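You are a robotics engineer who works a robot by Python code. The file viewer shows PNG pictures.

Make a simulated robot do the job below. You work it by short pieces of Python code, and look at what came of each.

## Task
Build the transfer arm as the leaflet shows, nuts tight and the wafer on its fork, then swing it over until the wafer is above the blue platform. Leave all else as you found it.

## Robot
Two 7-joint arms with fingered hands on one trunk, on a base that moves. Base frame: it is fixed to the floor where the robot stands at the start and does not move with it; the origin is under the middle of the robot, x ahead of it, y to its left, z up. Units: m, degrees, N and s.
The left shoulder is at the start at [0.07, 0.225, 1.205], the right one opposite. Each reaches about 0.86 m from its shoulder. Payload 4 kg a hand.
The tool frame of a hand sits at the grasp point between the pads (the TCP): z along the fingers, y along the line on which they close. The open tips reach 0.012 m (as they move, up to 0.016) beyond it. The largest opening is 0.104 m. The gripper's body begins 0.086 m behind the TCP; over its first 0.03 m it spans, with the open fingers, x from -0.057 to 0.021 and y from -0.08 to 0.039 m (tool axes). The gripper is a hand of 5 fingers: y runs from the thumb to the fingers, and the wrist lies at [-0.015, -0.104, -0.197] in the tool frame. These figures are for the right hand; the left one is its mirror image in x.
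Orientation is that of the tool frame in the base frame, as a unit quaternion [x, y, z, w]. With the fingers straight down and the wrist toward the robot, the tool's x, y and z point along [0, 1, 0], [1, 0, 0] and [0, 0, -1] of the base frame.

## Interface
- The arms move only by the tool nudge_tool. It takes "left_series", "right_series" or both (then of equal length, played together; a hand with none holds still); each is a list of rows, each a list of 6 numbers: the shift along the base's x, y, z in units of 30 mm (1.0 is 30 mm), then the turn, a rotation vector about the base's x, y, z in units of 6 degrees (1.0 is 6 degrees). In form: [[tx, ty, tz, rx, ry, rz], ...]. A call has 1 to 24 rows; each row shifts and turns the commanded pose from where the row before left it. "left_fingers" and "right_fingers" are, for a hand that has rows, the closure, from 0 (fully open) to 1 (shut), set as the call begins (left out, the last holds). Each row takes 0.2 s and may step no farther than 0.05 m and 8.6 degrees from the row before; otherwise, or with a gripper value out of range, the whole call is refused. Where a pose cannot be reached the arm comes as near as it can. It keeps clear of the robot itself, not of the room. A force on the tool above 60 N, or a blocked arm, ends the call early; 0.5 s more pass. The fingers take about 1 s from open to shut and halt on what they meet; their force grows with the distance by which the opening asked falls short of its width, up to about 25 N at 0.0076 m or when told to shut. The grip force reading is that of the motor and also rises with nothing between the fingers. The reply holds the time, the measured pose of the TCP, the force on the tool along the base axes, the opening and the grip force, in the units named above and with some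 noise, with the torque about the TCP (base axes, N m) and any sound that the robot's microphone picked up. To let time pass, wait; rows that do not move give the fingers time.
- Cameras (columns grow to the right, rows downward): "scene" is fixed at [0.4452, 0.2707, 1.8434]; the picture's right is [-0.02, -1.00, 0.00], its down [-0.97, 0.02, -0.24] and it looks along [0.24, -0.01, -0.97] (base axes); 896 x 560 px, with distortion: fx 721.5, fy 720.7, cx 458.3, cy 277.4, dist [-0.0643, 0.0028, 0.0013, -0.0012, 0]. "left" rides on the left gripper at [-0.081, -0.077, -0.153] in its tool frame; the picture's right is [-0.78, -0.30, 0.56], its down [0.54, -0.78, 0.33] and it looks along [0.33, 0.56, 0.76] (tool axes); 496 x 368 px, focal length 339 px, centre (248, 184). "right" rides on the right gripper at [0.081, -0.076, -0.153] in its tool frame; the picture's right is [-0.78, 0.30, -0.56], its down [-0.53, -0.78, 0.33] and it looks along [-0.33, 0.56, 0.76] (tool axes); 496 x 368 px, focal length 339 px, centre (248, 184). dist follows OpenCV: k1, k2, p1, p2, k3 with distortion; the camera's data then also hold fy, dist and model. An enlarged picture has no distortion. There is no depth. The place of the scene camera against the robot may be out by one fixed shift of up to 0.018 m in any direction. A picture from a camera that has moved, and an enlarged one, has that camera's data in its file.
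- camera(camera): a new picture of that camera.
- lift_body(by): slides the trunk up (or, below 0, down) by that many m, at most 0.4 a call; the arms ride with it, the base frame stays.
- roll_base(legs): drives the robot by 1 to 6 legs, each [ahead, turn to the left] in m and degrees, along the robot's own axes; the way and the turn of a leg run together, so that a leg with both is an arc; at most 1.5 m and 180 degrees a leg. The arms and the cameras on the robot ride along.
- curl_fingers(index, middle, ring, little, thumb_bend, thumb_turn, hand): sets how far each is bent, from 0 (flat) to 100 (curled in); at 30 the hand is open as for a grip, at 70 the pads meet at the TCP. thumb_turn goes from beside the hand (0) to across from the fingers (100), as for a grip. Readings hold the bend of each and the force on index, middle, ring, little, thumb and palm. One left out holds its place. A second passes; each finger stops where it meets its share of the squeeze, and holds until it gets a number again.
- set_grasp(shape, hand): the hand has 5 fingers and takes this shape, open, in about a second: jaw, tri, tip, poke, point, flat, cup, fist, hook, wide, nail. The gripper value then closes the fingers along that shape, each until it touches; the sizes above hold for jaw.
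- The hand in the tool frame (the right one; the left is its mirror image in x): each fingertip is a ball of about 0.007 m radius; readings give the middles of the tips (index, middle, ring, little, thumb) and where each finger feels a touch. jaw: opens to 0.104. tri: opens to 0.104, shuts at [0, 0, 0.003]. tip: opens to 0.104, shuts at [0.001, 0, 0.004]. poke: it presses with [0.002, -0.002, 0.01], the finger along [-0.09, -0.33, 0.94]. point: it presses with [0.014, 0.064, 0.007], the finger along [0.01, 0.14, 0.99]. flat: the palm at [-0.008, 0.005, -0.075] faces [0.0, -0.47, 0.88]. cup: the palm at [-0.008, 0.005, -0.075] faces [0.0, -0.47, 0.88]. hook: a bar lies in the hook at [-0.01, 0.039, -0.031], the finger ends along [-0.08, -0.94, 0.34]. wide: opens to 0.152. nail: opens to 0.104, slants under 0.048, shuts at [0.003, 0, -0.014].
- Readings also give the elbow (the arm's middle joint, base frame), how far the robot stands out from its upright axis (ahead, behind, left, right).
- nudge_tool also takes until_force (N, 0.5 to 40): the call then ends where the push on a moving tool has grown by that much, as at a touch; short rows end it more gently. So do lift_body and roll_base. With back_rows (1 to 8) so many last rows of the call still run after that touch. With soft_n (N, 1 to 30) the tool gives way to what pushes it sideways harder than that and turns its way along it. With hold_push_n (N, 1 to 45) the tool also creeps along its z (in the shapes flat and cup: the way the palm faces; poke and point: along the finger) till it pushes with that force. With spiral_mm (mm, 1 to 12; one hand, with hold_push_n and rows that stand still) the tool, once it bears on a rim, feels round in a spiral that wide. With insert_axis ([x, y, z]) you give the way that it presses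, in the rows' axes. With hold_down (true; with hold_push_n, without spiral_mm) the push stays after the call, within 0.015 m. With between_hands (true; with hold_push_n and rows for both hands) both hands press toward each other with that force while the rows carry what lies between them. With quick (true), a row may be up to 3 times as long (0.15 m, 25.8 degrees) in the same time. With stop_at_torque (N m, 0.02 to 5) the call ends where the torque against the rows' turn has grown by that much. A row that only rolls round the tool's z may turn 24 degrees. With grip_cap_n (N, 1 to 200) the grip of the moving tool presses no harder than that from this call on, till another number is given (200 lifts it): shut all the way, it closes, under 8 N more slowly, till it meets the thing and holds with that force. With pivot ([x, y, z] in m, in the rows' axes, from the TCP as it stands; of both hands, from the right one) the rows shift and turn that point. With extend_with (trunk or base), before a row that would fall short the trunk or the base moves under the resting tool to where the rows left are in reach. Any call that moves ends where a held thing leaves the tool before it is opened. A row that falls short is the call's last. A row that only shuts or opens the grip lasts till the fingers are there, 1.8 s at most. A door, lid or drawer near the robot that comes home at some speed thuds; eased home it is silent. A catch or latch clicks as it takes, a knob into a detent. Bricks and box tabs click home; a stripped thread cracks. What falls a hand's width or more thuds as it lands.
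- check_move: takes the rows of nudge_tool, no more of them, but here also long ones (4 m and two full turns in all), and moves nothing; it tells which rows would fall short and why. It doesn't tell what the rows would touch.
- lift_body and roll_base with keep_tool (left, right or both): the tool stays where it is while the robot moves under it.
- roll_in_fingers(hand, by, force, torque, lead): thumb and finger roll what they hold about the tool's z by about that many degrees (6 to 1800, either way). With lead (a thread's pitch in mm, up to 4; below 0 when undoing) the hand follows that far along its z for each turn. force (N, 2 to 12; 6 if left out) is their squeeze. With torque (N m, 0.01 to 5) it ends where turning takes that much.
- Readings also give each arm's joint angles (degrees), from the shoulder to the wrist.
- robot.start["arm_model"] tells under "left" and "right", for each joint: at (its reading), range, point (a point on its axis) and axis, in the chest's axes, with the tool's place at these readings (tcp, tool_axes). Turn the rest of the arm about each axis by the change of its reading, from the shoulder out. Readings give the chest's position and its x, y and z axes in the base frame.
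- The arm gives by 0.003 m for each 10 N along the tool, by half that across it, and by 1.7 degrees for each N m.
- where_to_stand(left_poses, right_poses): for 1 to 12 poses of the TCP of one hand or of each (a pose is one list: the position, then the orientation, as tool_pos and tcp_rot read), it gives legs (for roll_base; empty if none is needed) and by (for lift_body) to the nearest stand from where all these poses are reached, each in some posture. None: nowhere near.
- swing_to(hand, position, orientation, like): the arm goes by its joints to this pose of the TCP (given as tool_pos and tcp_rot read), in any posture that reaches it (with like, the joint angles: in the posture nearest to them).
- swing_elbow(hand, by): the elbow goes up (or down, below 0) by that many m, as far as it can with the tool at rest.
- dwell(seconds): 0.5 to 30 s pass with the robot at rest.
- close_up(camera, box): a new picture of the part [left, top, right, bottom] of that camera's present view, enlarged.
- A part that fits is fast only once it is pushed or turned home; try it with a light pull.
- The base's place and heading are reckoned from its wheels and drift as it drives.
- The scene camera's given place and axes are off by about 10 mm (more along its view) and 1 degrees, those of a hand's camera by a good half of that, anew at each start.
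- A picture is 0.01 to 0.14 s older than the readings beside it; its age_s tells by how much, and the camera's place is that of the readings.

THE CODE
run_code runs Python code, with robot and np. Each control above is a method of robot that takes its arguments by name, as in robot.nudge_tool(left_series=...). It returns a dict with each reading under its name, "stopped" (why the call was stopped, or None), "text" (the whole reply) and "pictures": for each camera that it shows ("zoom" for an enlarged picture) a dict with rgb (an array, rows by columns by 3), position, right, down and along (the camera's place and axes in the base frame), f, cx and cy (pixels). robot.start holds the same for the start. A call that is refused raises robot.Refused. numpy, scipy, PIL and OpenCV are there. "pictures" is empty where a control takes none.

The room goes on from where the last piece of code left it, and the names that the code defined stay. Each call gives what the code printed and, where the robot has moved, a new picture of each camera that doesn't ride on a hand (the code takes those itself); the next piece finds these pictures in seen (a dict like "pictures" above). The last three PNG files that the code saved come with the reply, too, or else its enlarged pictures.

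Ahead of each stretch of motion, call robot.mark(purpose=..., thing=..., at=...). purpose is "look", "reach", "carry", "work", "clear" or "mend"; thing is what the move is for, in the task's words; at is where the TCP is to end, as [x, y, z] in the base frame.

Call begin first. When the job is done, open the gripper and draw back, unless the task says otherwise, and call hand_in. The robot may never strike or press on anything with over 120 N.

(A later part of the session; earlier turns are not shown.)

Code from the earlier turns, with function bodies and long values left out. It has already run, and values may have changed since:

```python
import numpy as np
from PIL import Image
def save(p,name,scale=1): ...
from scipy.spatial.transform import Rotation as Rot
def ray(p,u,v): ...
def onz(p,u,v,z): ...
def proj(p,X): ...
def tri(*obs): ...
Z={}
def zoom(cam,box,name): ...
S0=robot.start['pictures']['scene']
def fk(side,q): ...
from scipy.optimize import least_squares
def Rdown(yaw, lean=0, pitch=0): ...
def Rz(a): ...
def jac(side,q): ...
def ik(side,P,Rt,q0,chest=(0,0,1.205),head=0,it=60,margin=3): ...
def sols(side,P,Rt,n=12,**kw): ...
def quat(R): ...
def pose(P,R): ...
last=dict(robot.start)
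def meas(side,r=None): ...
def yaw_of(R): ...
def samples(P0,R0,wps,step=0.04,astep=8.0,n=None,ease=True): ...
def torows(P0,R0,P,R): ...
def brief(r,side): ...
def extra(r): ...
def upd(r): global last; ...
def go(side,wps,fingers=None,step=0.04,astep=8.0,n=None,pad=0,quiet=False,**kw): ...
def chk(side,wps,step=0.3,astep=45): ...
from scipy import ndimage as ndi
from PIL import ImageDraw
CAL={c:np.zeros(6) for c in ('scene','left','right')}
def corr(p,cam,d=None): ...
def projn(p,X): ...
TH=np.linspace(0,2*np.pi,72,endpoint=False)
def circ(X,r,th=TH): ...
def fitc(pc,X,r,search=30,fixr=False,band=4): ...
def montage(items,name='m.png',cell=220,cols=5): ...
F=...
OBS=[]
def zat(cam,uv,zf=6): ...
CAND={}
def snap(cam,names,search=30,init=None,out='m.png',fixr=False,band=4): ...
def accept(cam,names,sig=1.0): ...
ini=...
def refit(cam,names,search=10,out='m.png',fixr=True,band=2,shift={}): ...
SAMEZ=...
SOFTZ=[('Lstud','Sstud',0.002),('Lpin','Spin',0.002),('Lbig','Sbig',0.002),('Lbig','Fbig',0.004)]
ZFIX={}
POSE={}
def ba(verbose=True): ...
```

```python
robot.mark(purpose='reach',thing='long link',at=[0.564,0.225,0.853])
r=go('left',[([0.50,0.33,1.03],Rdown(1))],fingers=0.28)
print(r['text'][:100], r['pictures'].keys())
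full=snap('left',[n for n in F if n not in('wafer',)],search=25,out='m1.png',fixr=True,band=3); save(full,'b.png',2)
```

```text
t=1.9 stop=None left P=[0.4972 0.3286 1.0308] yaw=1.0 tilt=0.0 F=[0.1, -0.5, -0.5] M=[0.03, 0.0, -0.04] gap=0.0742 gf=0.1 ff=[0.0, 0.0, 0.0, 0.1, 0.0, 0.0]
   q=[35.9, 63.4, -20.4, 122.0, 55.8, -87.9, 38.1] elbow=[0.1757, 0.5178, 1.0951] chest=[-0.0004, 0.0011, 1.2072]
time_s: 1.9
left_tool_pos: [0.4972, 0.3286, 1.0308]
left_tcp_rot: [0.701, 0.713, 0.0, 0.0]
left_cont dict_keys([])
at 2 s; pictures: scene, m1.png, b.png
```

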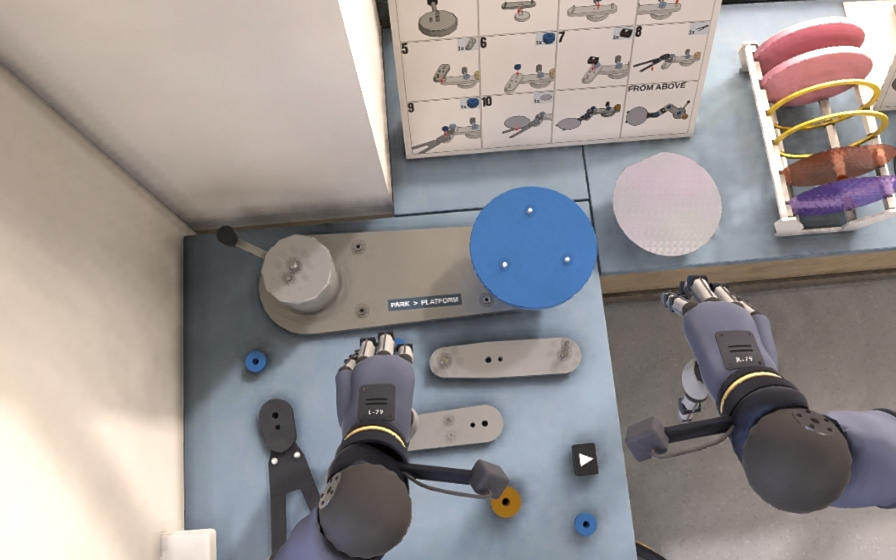

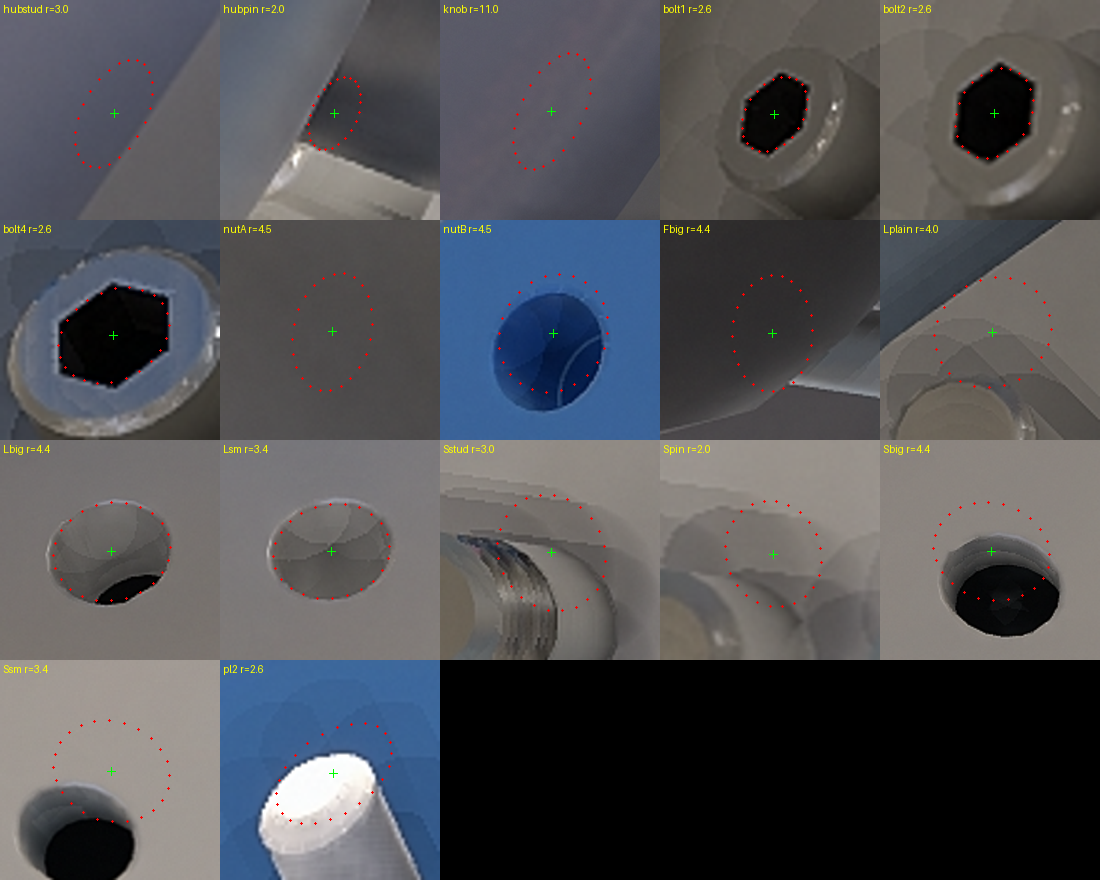

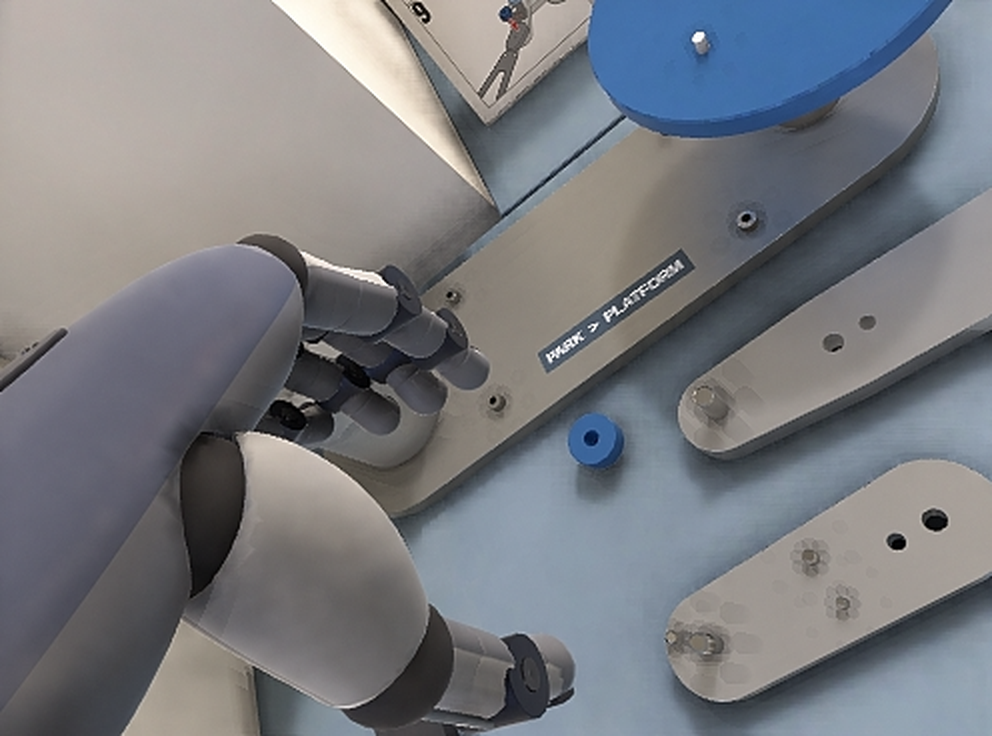

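```python
refit('left',['bolt1','bolt2','bolt4','nutB','Lplain','Lbig','Lsm','Sstud','Spin','Sbig','Ssm','pl2'],search=60,out='m1.png',fixr=False,band=3)
zoom('scene',[130,450,360,560],'Sbox')
print(CAND[('left','bolt1')]['p'])
```

```text
{'position': array([0.4242, 0.2457, 1.1829]), 'right': array([-0.285 , -0.7798, -0.5573]), 'down': array([-0.7849,  0.5236, -0.3312]), 'along': array([ 0.5502,  0.343 , -0.7614]), 'f': 2012.9, 'cx': 375.6, 'cy': 427.4, 'age_s': 0.043}
at 2 s; pictures: m1.png, Sbox.png
```

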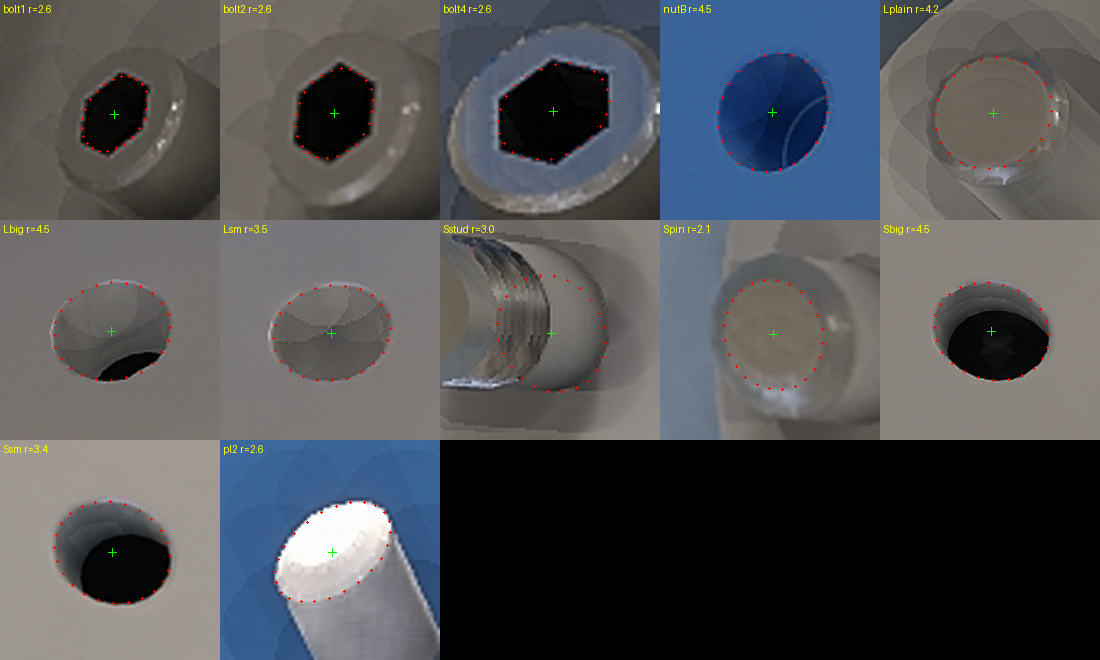

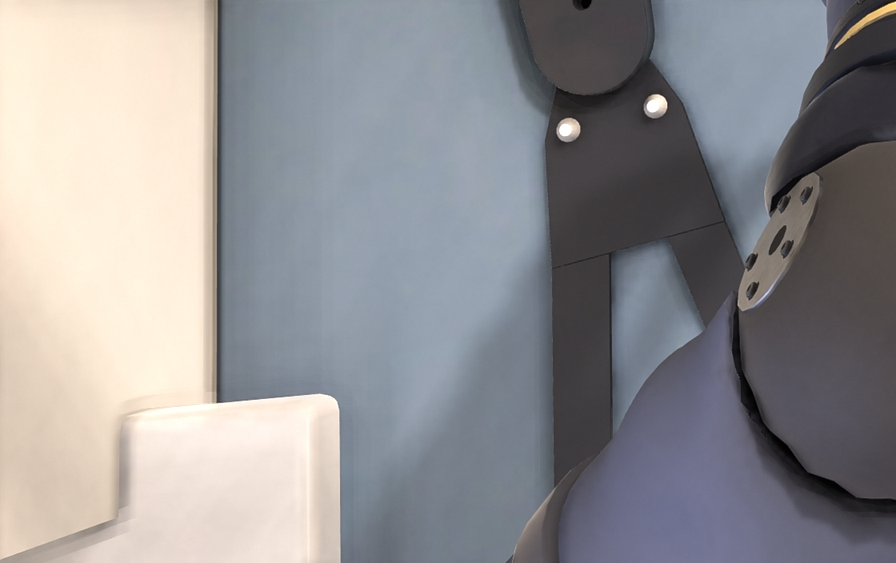

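```python
accept('left',['bolt1','bolt2','bolt4','nutB','Lplain','Lbig','Lsm','Spin','Sbig','Ssm','pl2'])
ba()
pc=corr(Z['Sbox'],'scene')
for z in (0.9,0.93,0.96): print(z,onz(pc,125,415,z),onz(pc,338,395,z))
pc=corr(S0,'scene'); print(onz(pc,184,237,0.842),onz(pc,183,480,0.842),onz(pc,392,212,0.842),onz(pc,195,230,0.842))
pc=corr(Z['Slong'],'scene'); z=F['Lbig'][0][2]
for uv in [(343,146),(347,340),(26,258),(845,215),(745,124),(765,316),(100,177),(100,338)]: print(uv,onz(pc,*uv,z))
```

```text
rms px 1.24 cost 12.6 n 56 worst [('right', 'wafer', np.int64(44), np.float64(9.0)), ('scene', 'Spin', np.int64(17), np.float64(0.7)), ('left', 'bolt1', np.int64(29), np.float64(0.7)), ('scene', 'bolt2', np.int64(4), np.float64(0.6))]
scene [ 4.2 12.2 10.2] [-0.07  0.15  0.24] +- [4.  4.8 4. ] [0.29 0.17 0.18]
left [ 2.3 -2.3 -3.9] [ 0.19 -0.18 -0.34] +- [3.4 3.5 3.3] [0.18 0.16 0.17]
right [-5.2 -4.2  3.5] [-0.3   0.6   0.41] +- [3.4 3.4 3.4] [0.25 0.26 0.22]
Fbig      [0.4927 0.5038 0.8724] [3.8 3.6 3.6]
Fsm       [0.4771 0.5002 0.8724] [3.8 3.6 3.6]
Lbig      [0.5577 0.2219 0.876 ] [3.7 3.5 3.6]
Lpin      [0.5761 0.1168 0.8831] [3.7 3.6 3.8]
Lplain    [0.556  0.2799 0.8983] [3.7 3.5 3.5]
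Lsm       [0.5581 0.2059 0.876 ] [3.7 3.5 3.6]
Lstud     [0.5609 0.1217 0.8974] [3.7 3.6 3.8]
Sbig      [0.4747 0.2295 0.875 ] [3.7 3.5 3.9]
Spin      [0.4727 0.3428 0.8836] [3.7 3.5 3.5]
Ssm       [0.4731 0.2454 0.875 ] [3.7 3.5 3.9]
Sstud     [0.4648 0.3289 0.8968] [3.7 3.5 3.5]
bolt1     [0.7184 0.3947 0.8782] [3.9 3.6 3.6]
bolt2     [0.6288 0.3894 0.8783] [3.8 3.6 3.6]
bolt4     [0.6388 0.221  0.8782] [3.7 3.6 3.6]
cw        [0.3741 0.2053 0.862 ] [ 4.9  4.8 50. ]
hubpin    [0.6559 0.4702 0.964 ] [3.7 3.6 3.6]
hubstud   [0.6694 0.4619 0.981 ] [3.7 3.6 3.6]
knob      [0.7149 0.5515 0.9654] [3.8 3.7 3.6]
nutA      [0.5638 0.5312 0.8773] [3.8 3.7 3.6]
nutB      [0.5763 0.3431 0.8773] [3.7 3.5 3.6]
nutC      [0.3441 0.1058 0.8773] [3.8 3.7 3.6]
pl1       [0.7322 0.1665 0.9723] [3.7 3.6 3.5]
pl2       [0.6624 0.2015 0.9722] [3.6 3.5 3.5]
pl3       [0.6671 0.1236 0.9722] [3.6 3.5 3.5]
plat      [0.6958 0.1599 0.935 ] [15.  7. 50.]
wafer     [ 0.754  -0.0258  0.9156] [4.2 4.1 6.2]
0.9 [0.3492 0.6363 0.9   ] [0.3533 0.5682 0.9   ]
0.93 [0.352  0.6244 0.93  ] [0.356  0.5585 0.93  ]
0.96 [0.3548 0.6125 0.96  ] [0.3586 0.5487 0.96  ]
[0.7513 0.6517 0.842 ] [0.4116 0.6334 0.842 ] [0.7797 0.3508 0.842 ] [0.7614 0.6362 0.842 ]
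(343, 146) [0.5814 0.2207 0.876 ]
(347, 340) [0.5338 0.2217 0.876 ]
(26, 258) [0.5561 0.2994 0.876 ]
(845, 215) [0.5608 0.0982 0.876 ]
(745, 124) [0.584  0.1213 0.876 ]
(765, 316) [0.5366 0.1194 0.876 ]
(100, 177) [0.5755 0.2808 0.876 ]
(100, 338) [0.5361 0.2818 0.876 ]
at 2 s; pictures: none, as the robot has not moved
```

```python
r=go('left',[([0.549,0.23,0.955],Rdown(1.8))],pad=1)
full=snap('left',['bolt1','bolt2','bolt4','nutB','Lplain','Lbig','Lsm','Lstud','Lpin','Sbig','Ssm','Sstud','Spin'],search=45,out='m1.png',fixr=False,band=3); save(full,'b.png',2)
```

```text
t=3.4 stop=None left P=[0.5482 0.2305 0.9557] yaw=1.9 tilt=0.0 F=[-0.7, -0.2, 0.2] M=[0.05, -0.01, -0.03] gap=0.0742 gf=0.1 ff=[0.1, 0.1, 0.0, 0.0, 0.0, 0.0]
   q=[40.3, 43.7, -36.4, 115.1, 35.4, -89.6, 44.5] elbow=[0.2434, 0.4452, 1.0313] chest=[-0.0001, 0.0012, 1.2072]
at 3 s; pictures: scene, m1.png, b.png
```

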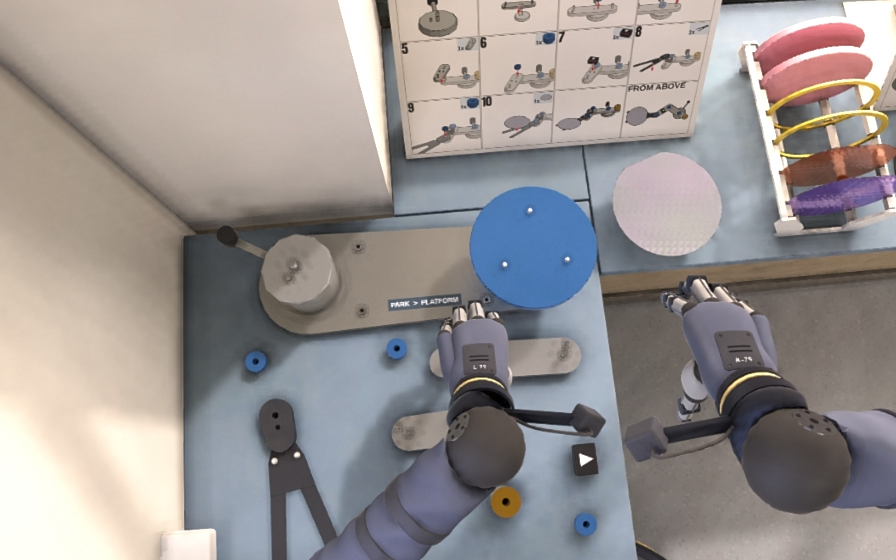

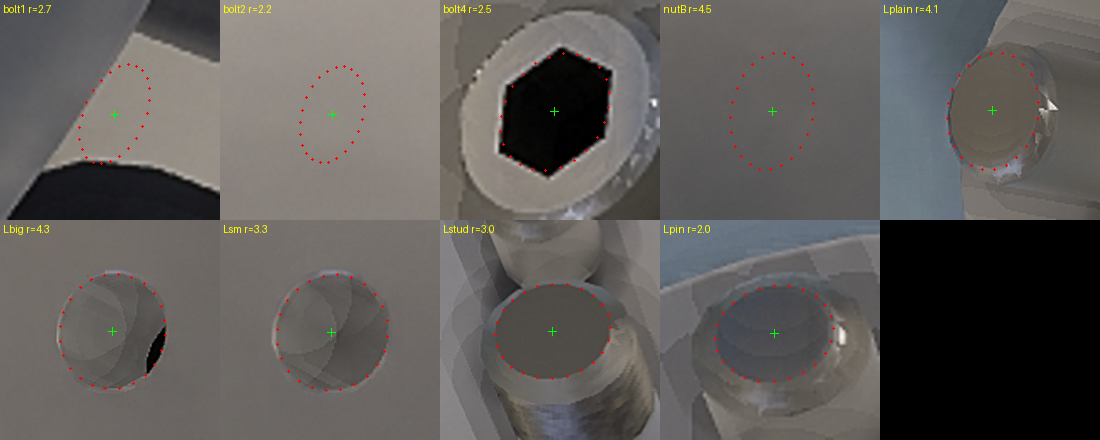

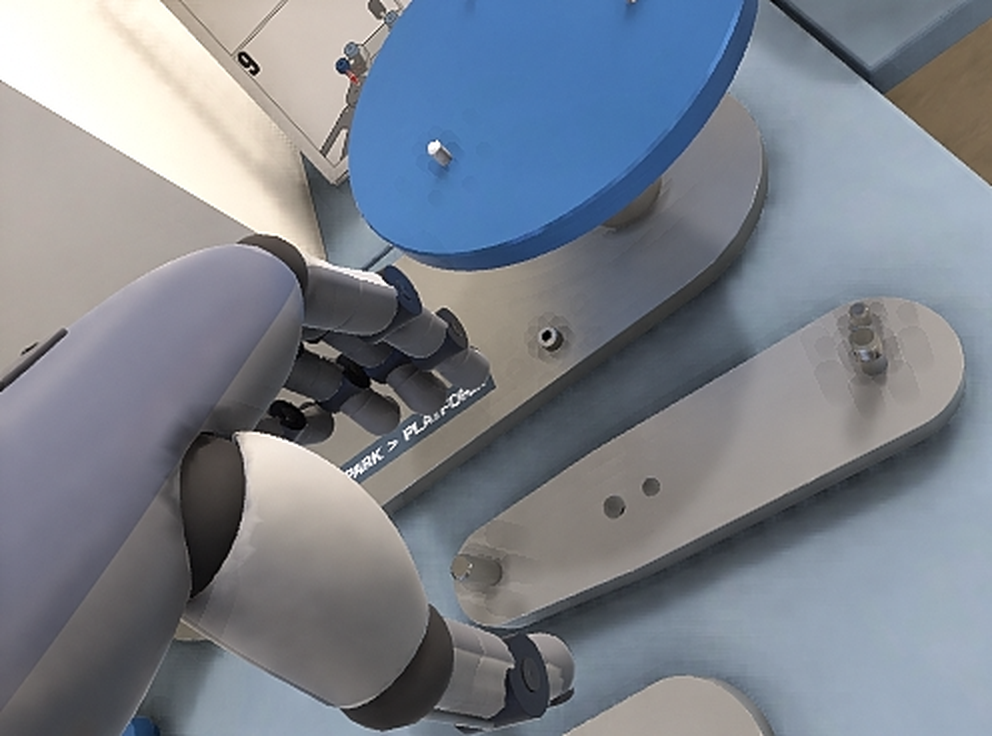

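```python
accept('left',['bolt4','Lplain','Lbig','Lsm','Lstud','Lpin'])
snap('left',['pl2'],search=45,out='m1.png',band=3); accept('left',['pl2'],2)
ba(['Lbig','Lsm','Lstud','Lpin','Lplain','hubstud','hubpin','pl1','pl2','pl3','Sbig','Sstud','nutB'])
def overlay(p,cam,polys,name,scale=2):
    pc=corr(p,cam); im=Image.fromarray(p['rgb']).resize((p['rgb'].shape[1]*scale,p['rgb'].shape[0]*scale),Image.BICUBIC); d=ImageDraw.Draw(im)
    cols=[(255,0,0),(0,255,0),(255,255,0),(0,255,255),(255,0,255)]
    for i,P in enumerate(polys):
        for u,v in (projn(pc,P)+0.5)*scale: d.ellipse([u-1,v-1,u+1,v+1],fill=cols[i%5])
    im.save(name)
def ballsil(pc,X,r=0.007):
    d=X-pc['position'];d/=np.linalg.norm(d);a=np.cross(d,[0,0,1.]);a/=np.linalg.norm(a);b=np.cross(d,a)
    return X+r*(np.outer(np.cos(TH[::2]),a)+np.outer(np.sin(TH[::2]),b))
def tips(side,r=None):
    r=r or last; P,R=meas(side,r); return P+np.array(r[side+'_fingertips'])@R.T
print(last['left_fingertips'])
p=zoom('left',[170,140,330,368],'t'); pc=corr(p,'left')
overlay(p,'left',[ballsil(pc,X) for X in tips('left')],'a.png',3)
p=zoom('left',[340,130,496,260],'t'); S=F['Lstud'][0].copy(); z=F['Lbig'][0][2]
overlay(p,'left',[circ([S[0],S[1],z-dz],0.0238) for dz in (0,0.008,0.012)],'b.png',2)
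p=zoom('left',[160,0,400,178],'t'); c=np.mean([F[k][0] for k in('pl1','pl2','pl3')],0); print(c)
overlay(p,'left',[circ([c[0],c[1],c[2]-dz],0.08) for dz in (0.010,0.02)],'c.png',2)
```

```text
rms px 1.37 cost 17.0 n 63 worst [('right', 'wafer', np.int64(44), np.float64(10.5)), ('right', 'Lstud', np.int64(38), np.float64(0.8)), ('left', 'Lplain', np.int64(49), np.float64(0.8)), ('scene', 'Spin', np.int64(17), np.float64(0.7))]
scene [ 3.3 12.6  9. ] [-0.05  0.1  -0.03] +- [3.8 4.6 3.6] [0.27 0.14 0.14]
left [ 1.6 -1.7 -5.8] [ 0.15 -0.33 -0.58] +- [3.4 3.4 3.3] [0.16 0.14 0.12]
right [-4.6 -5.7  3.2] [-0.12  0.39  0.23] +- [3.4 3.4 3.3] [0.22 0.2  0.2 ]
Lbig      [0.5573 0.2233 0.8787] [3.6 3.4 3.4]
Lpin      [0.576  0.1187 0.8874] [3.5 3.4 3.5]
Lplain    [0.5554 0.2811 0.901 ] [3.5 3.4 3.4]
Lsm       [0.5578 0.2074 0.8787] [3.6 3.4 3.4]
Lstud     [0.5608 0.1236 0.9024] [3.5 3.4 3.5]
Sbig      [0.4744 0.2305 0.8776] [3.6 3.5 3.6]
Sstud     [0.4641 0.3297 0.8995] [3.6 3.4 3.4]
hubpin    [0.6541 0.4716 0.9667] [3.5 3.4 3.5]
hubstud   [0.6676 0.4633 0.9837] [3.5 3.4 3.5]
nutB      [0.5753 0.3444 0.8801] [3.6 3.4 3.4]
pl1       [0.7318 0.1688 0.9746] [3.5 3.4 3.4]
pl2       [0.6621 0.2033 0.9746] [3.4 3.4 3.4]
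pl3       [0.6671 0.1258 0.9746] [3.4 3.4 3.4]
[[-0.0055, 0.0442, 0.004], [0.0102, 0.0455, 0.0042], [0.0262, 0.0447, 0.0007], [0.0427, 0.0459, -0.0144], [0.0, -0.0455, 0.0033]]
[0.687  0.166  0.9746]
at 3 s; pictures: b.png, t.png, c.png
```

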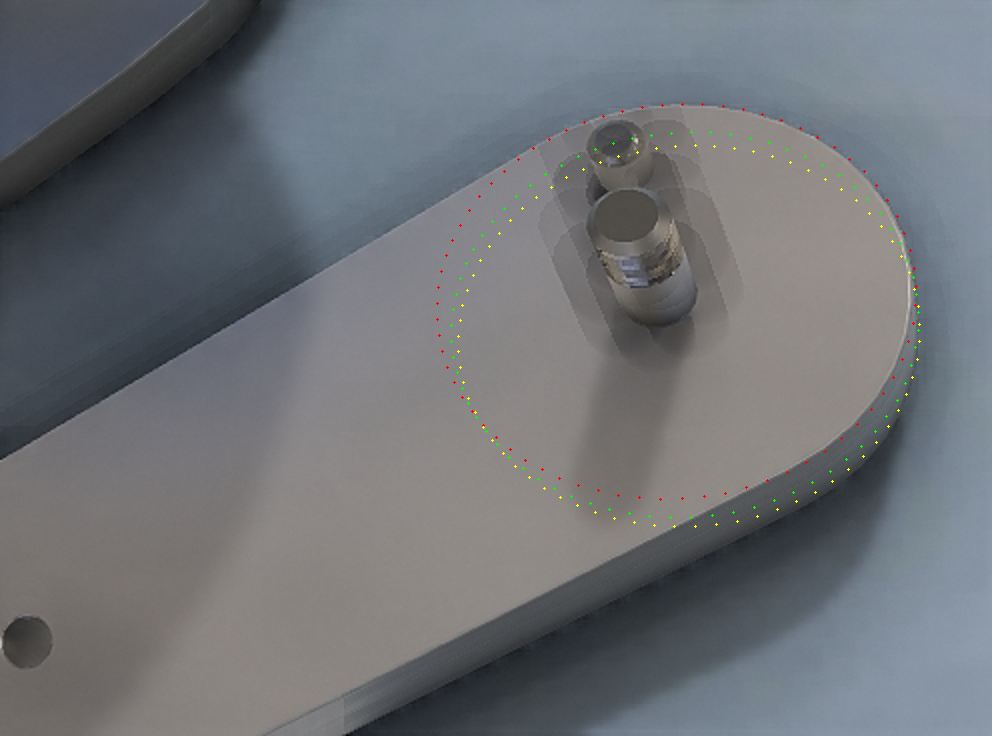

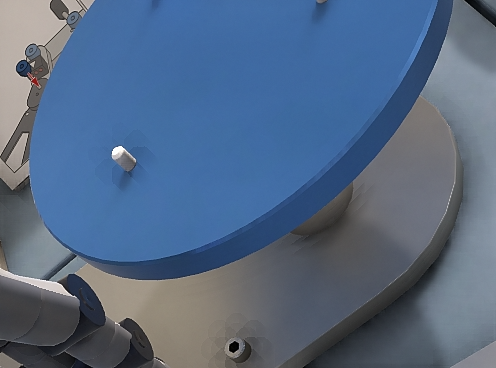

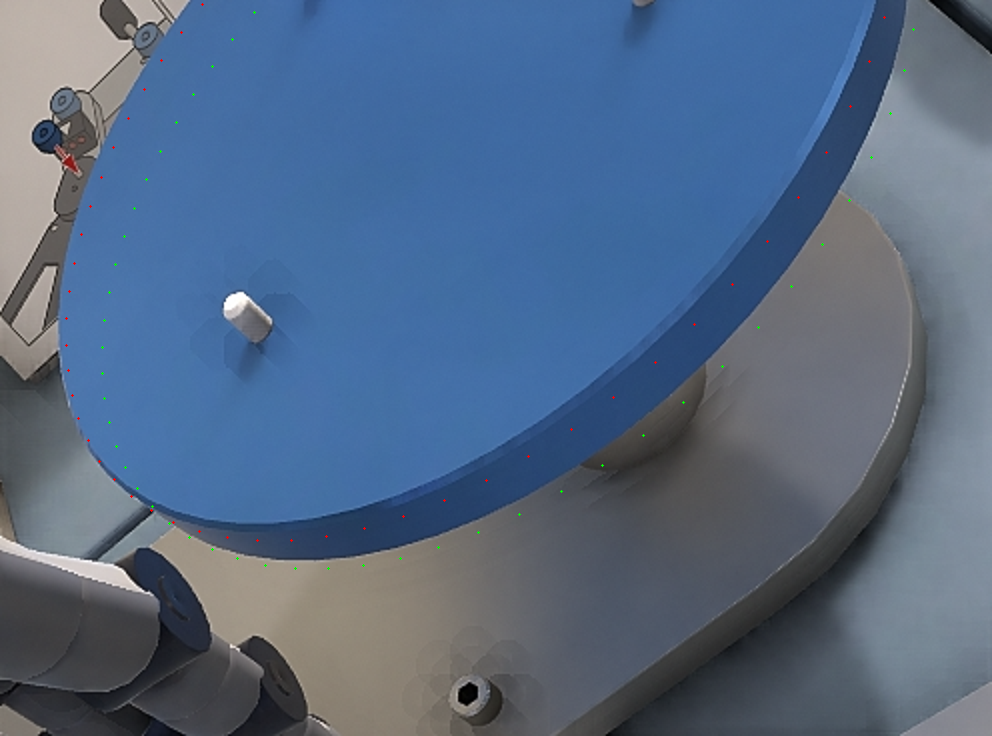

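View /workdir/runs/start0/a.png

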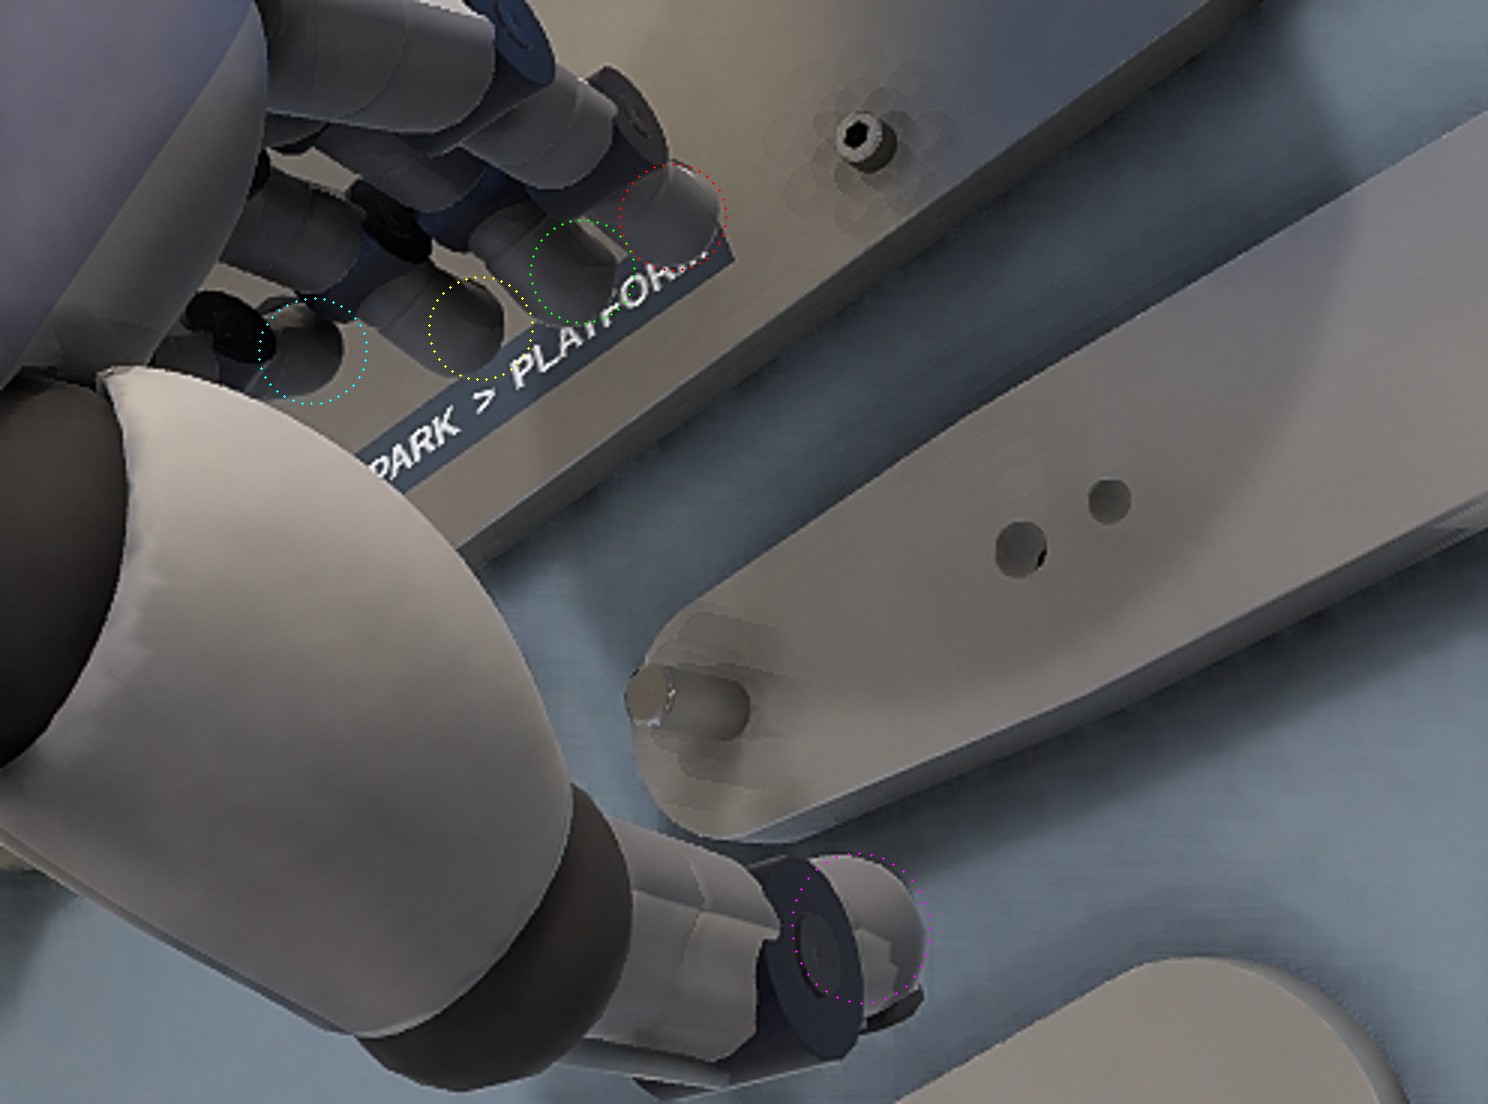

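```python
r=go('left',[([0.5535,0.229,0.915],Rdown(1.8)),([0.5572,0.228,0.889],Rdown(1.8))],fingers=0.37,step=0.025)
r=go('left',[([0.5572,0.228,0.870],Rdown(1.8))],step=0.004,until_force=2.5)
print(r['left_fingertips']); print(r['text'])
p=robot.camera(camera='left')['pictures']['left']; save(p,'b.png',2)
```

```text
t=4.7 stop=None left P=[0.558  0.2289 0.8871] yaw=1.9 tilt=0.0 F=[-0.5, -0.5, 0.6] M=[0.04, 0.03, 0.02] gap=0.0656 gf=0.0 ff=[0.0, 0.1, 0.1, 0.0, 0.0, 0.1]
   q=[34.2, 42.3, -39.0, 109.8, 29.3, -80.3, 44.3] elbow=[0.2244, 0.4392, 1.0089] chest=[-0.0006, -0.0001, 1.2072]
t=6.2 stop=None left P=[0.5576 0.2281 0.8705] yaw=1.9 tilt=0.0 F=[0.3, -0.6, 0.3] M=[0.0, 0.0, 0.02] gap=0.0656 gf=0.0 ff=[0.0, 0.0, 0.0, 0.0, 0.0, 0.0]
   q=[32.7, 41.8, -39.7, 108.3, 27.6, -77.9, 44.5] elbow=[0.2193, 0.4347, 1.002] chest=[-0.0007, -0.0, 1.2072]
[[-0.0066, 0.0402, 0.0038], [0.0104, 0.0401, 0.0041], [0.0271, 0.0395, -0.0003], [0.0432, 0.0417, -0.013], [0.0008, -0.0398, 0.0031]]
time_s: 6.2
left_tool_pos: [0.5576, 0.2281, 0.8705]
left_tcp_rot: [0.695, 0.719, 0.0, 0.0]
left_contact_force: [0.3, -0.6, 0.3]
left_moment: [0.0, 0.0, 0.02]
left_finger_gap: 0.0656
left_grasp_force: 0.0
left_shape: jaw
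left_bend: [44.0, 45.0, 45.0, 45.0, 46.0, 99.0]
left_finger forces: [0.0, 0.0, 0.0, 0.0, 0.0, 0.0]
left_fingertips: [[-0.0066, 0.0402, 0.0038], [0.0104, 0.0401, 0.0041], [0.0271, 0.0395, -0.0003], [0.0432, 0.0417, -0.013], [0.0008, -0.0398, 0.0031]]
left_joint angles: [32.7, 41.8, -39.7, 108.3, 27.6, -77.9, 44.5]
left_elbow: [0.2193, 0.4347, 1.002]
right_tool_pos: [0.5295, 0.0418, 1.1089]
right_tcp_rot: [0.707, 0.707, 0.0, 0.0]
right_contact_force: [0.3, 0.1, -0.5]
right_moment: [0.01, -0.03, 0.01]
right_finger_gap: 0.1036
right_grasp_force: 0.0
right_shape: jaw
right_bend: [30.0, 30.0, 30.0, 30.0, 30.0, 97.0]
right_finger forces: [0.1, 0.0, 0.0, 0.0, 0.1, 0.0]
right_fingertips: [[0.0059, 0.058, 0.0025], [-0.011, 0.0599, 0.0043], [-0.0287, 0.0591, -0.0002], [-0.0428, 0.0564, -0.019], [-0.0005, -0.0587, 0.0016]]
right_joint angles: [88.0, 10.1, -70.1, 99.0, -127.4, 104.8, -103.1]
right_elbow: [0.397, -0.2655, 1.2037]
left joints allow a turn about the tool's z of: [200.0, -60.0]
trunk travel left (down, up): [-0.7, 0.24]
robot x, y, heading: [0.0005, -0.0029, 0.1]
stands out: [0.627, 0.27, 0.516, 0.326]
chest position: [-0.0007, -0.0, 1.2072]
chest axes: [[1.0, 0.0, -0.0002], [0.0, 1.0, -0.0002], [0.0002, 0.0002, 1.0]]
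at 6 s; pictures: scene, b.png
```

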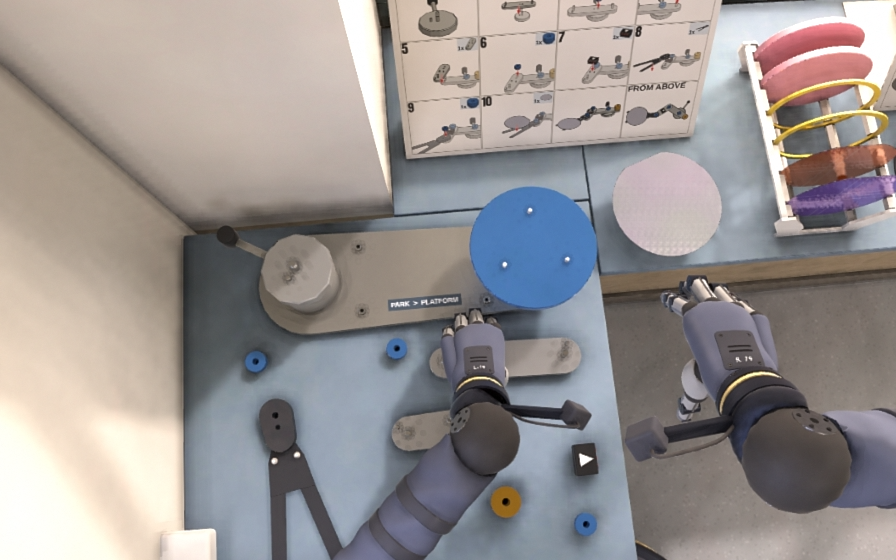

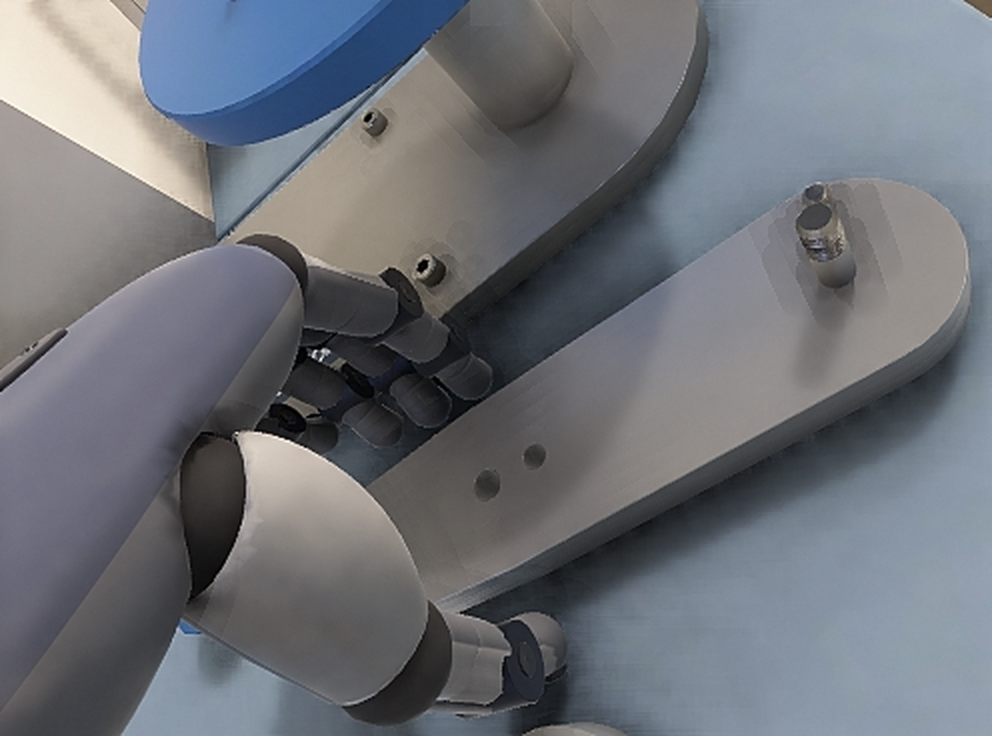

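```python
snap('left',['bolt4','Lbig','Lsm','Lstud','Lpin'],search=45,out='m1.png',band=3)
r=go('left',[([0.5572,0.228,0.852],Rdown(1.8))],step=0.003,until_force=2.0)
print(r['left_fingertips']); print(tips('left'))
```

```text
t=7.3 stop=stopped in row 3 (left hand): the force on the tool changed by as much as was asked; the commanded pose now lies on the row's line, as far along as the tool got left P=[0.5567 0.2299 0.8696] yaw=1.9 tilt=0.1 F=[-0.1, 0.3, 0.3] M=[0.01, 0.0, 0.0] gap=0.0655 gf=0.0 ff=[0.0, 0.7, 0.0, 0.0, 0.0, 0.0]
   q=[32.5, 41.8, -39.7, 108.3, 27.4, -77.7, 44.5] elbow=[0.2193, 0.4347, 1.002] chest=[-0.0008, -0.0001, 1.2072]
[[-0.0066, 0.0402, 0.0038], [0.0104, 0.0401, 0.0041], [0.0271, 0.0395, -0.0003], [0.0432, 0.0417, -0.013], [0.0008, -0.0398, 0.0031]]
[[0.5971 0.2247 0.8658]
 [0.5964 0.2417 0.8656]
 [0.5953 0.2583 0.87  ]
 [0.5969 0.2745 0.8827]
 [0.5169 0.2294 0.8664]]
at 7 s; pictures: scene, m1.png
```

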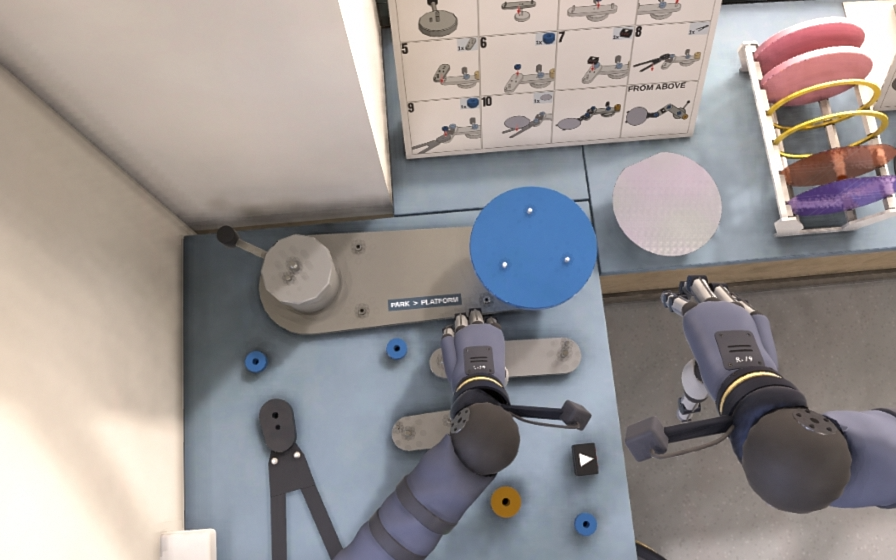

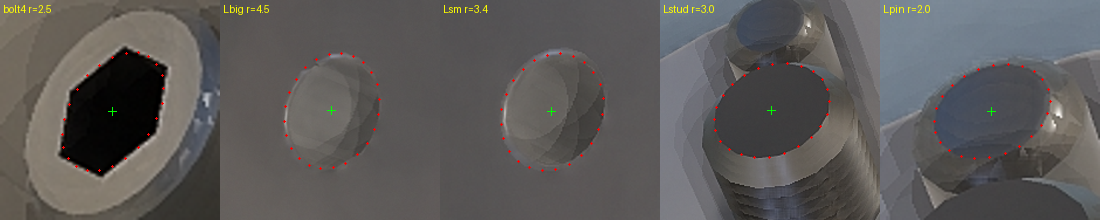

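```python
accept('left',['bolt4','Lbig','Lsm','Lstud','Lpin'],1.5)
TAB=0.8585
r=go('left',[([0.5572,0.228,0.8712],Rdown(1.8))],fingers=1.0,n=1)
print(r['left_fingertips'],r['left_bend'])
p=robot.camera(camera='left')['pictures']['left']; save(p,'b.png',2)
```

```text
t=7.9 stop=None left P=[0.5573 0.2276 0.8706] yaw=1.9 tilt=0.0 F=[0.4, -0.4, 0.5] M=[-0.01, -0.01, 0.02] gap=0.0556 gf=0.1 ff=[0.0, 0.0, 0.1, 0.0, 0.0, 0.1]
   q=[32.7, 41.5, -39.8, 108.3, 27.4, -78.1, 44.5] elbow=[0.2201, 0.4337, 0.9999] chest=[-0.0007, -0.0001, 1.2072]
[[-0.0058, 0.037, 0.0034], [0.0111, 0.0332, 0.0042], [0.0271, 0.0341, -0.0004], [0.0428, 0.0336, -0.012], [-0.0007, -0.0341, 0.0034]] [47.0, 50.0, 50.0, 51.0, 50.0, 100.0]
at 8 s; pictures: scene, b.png
```

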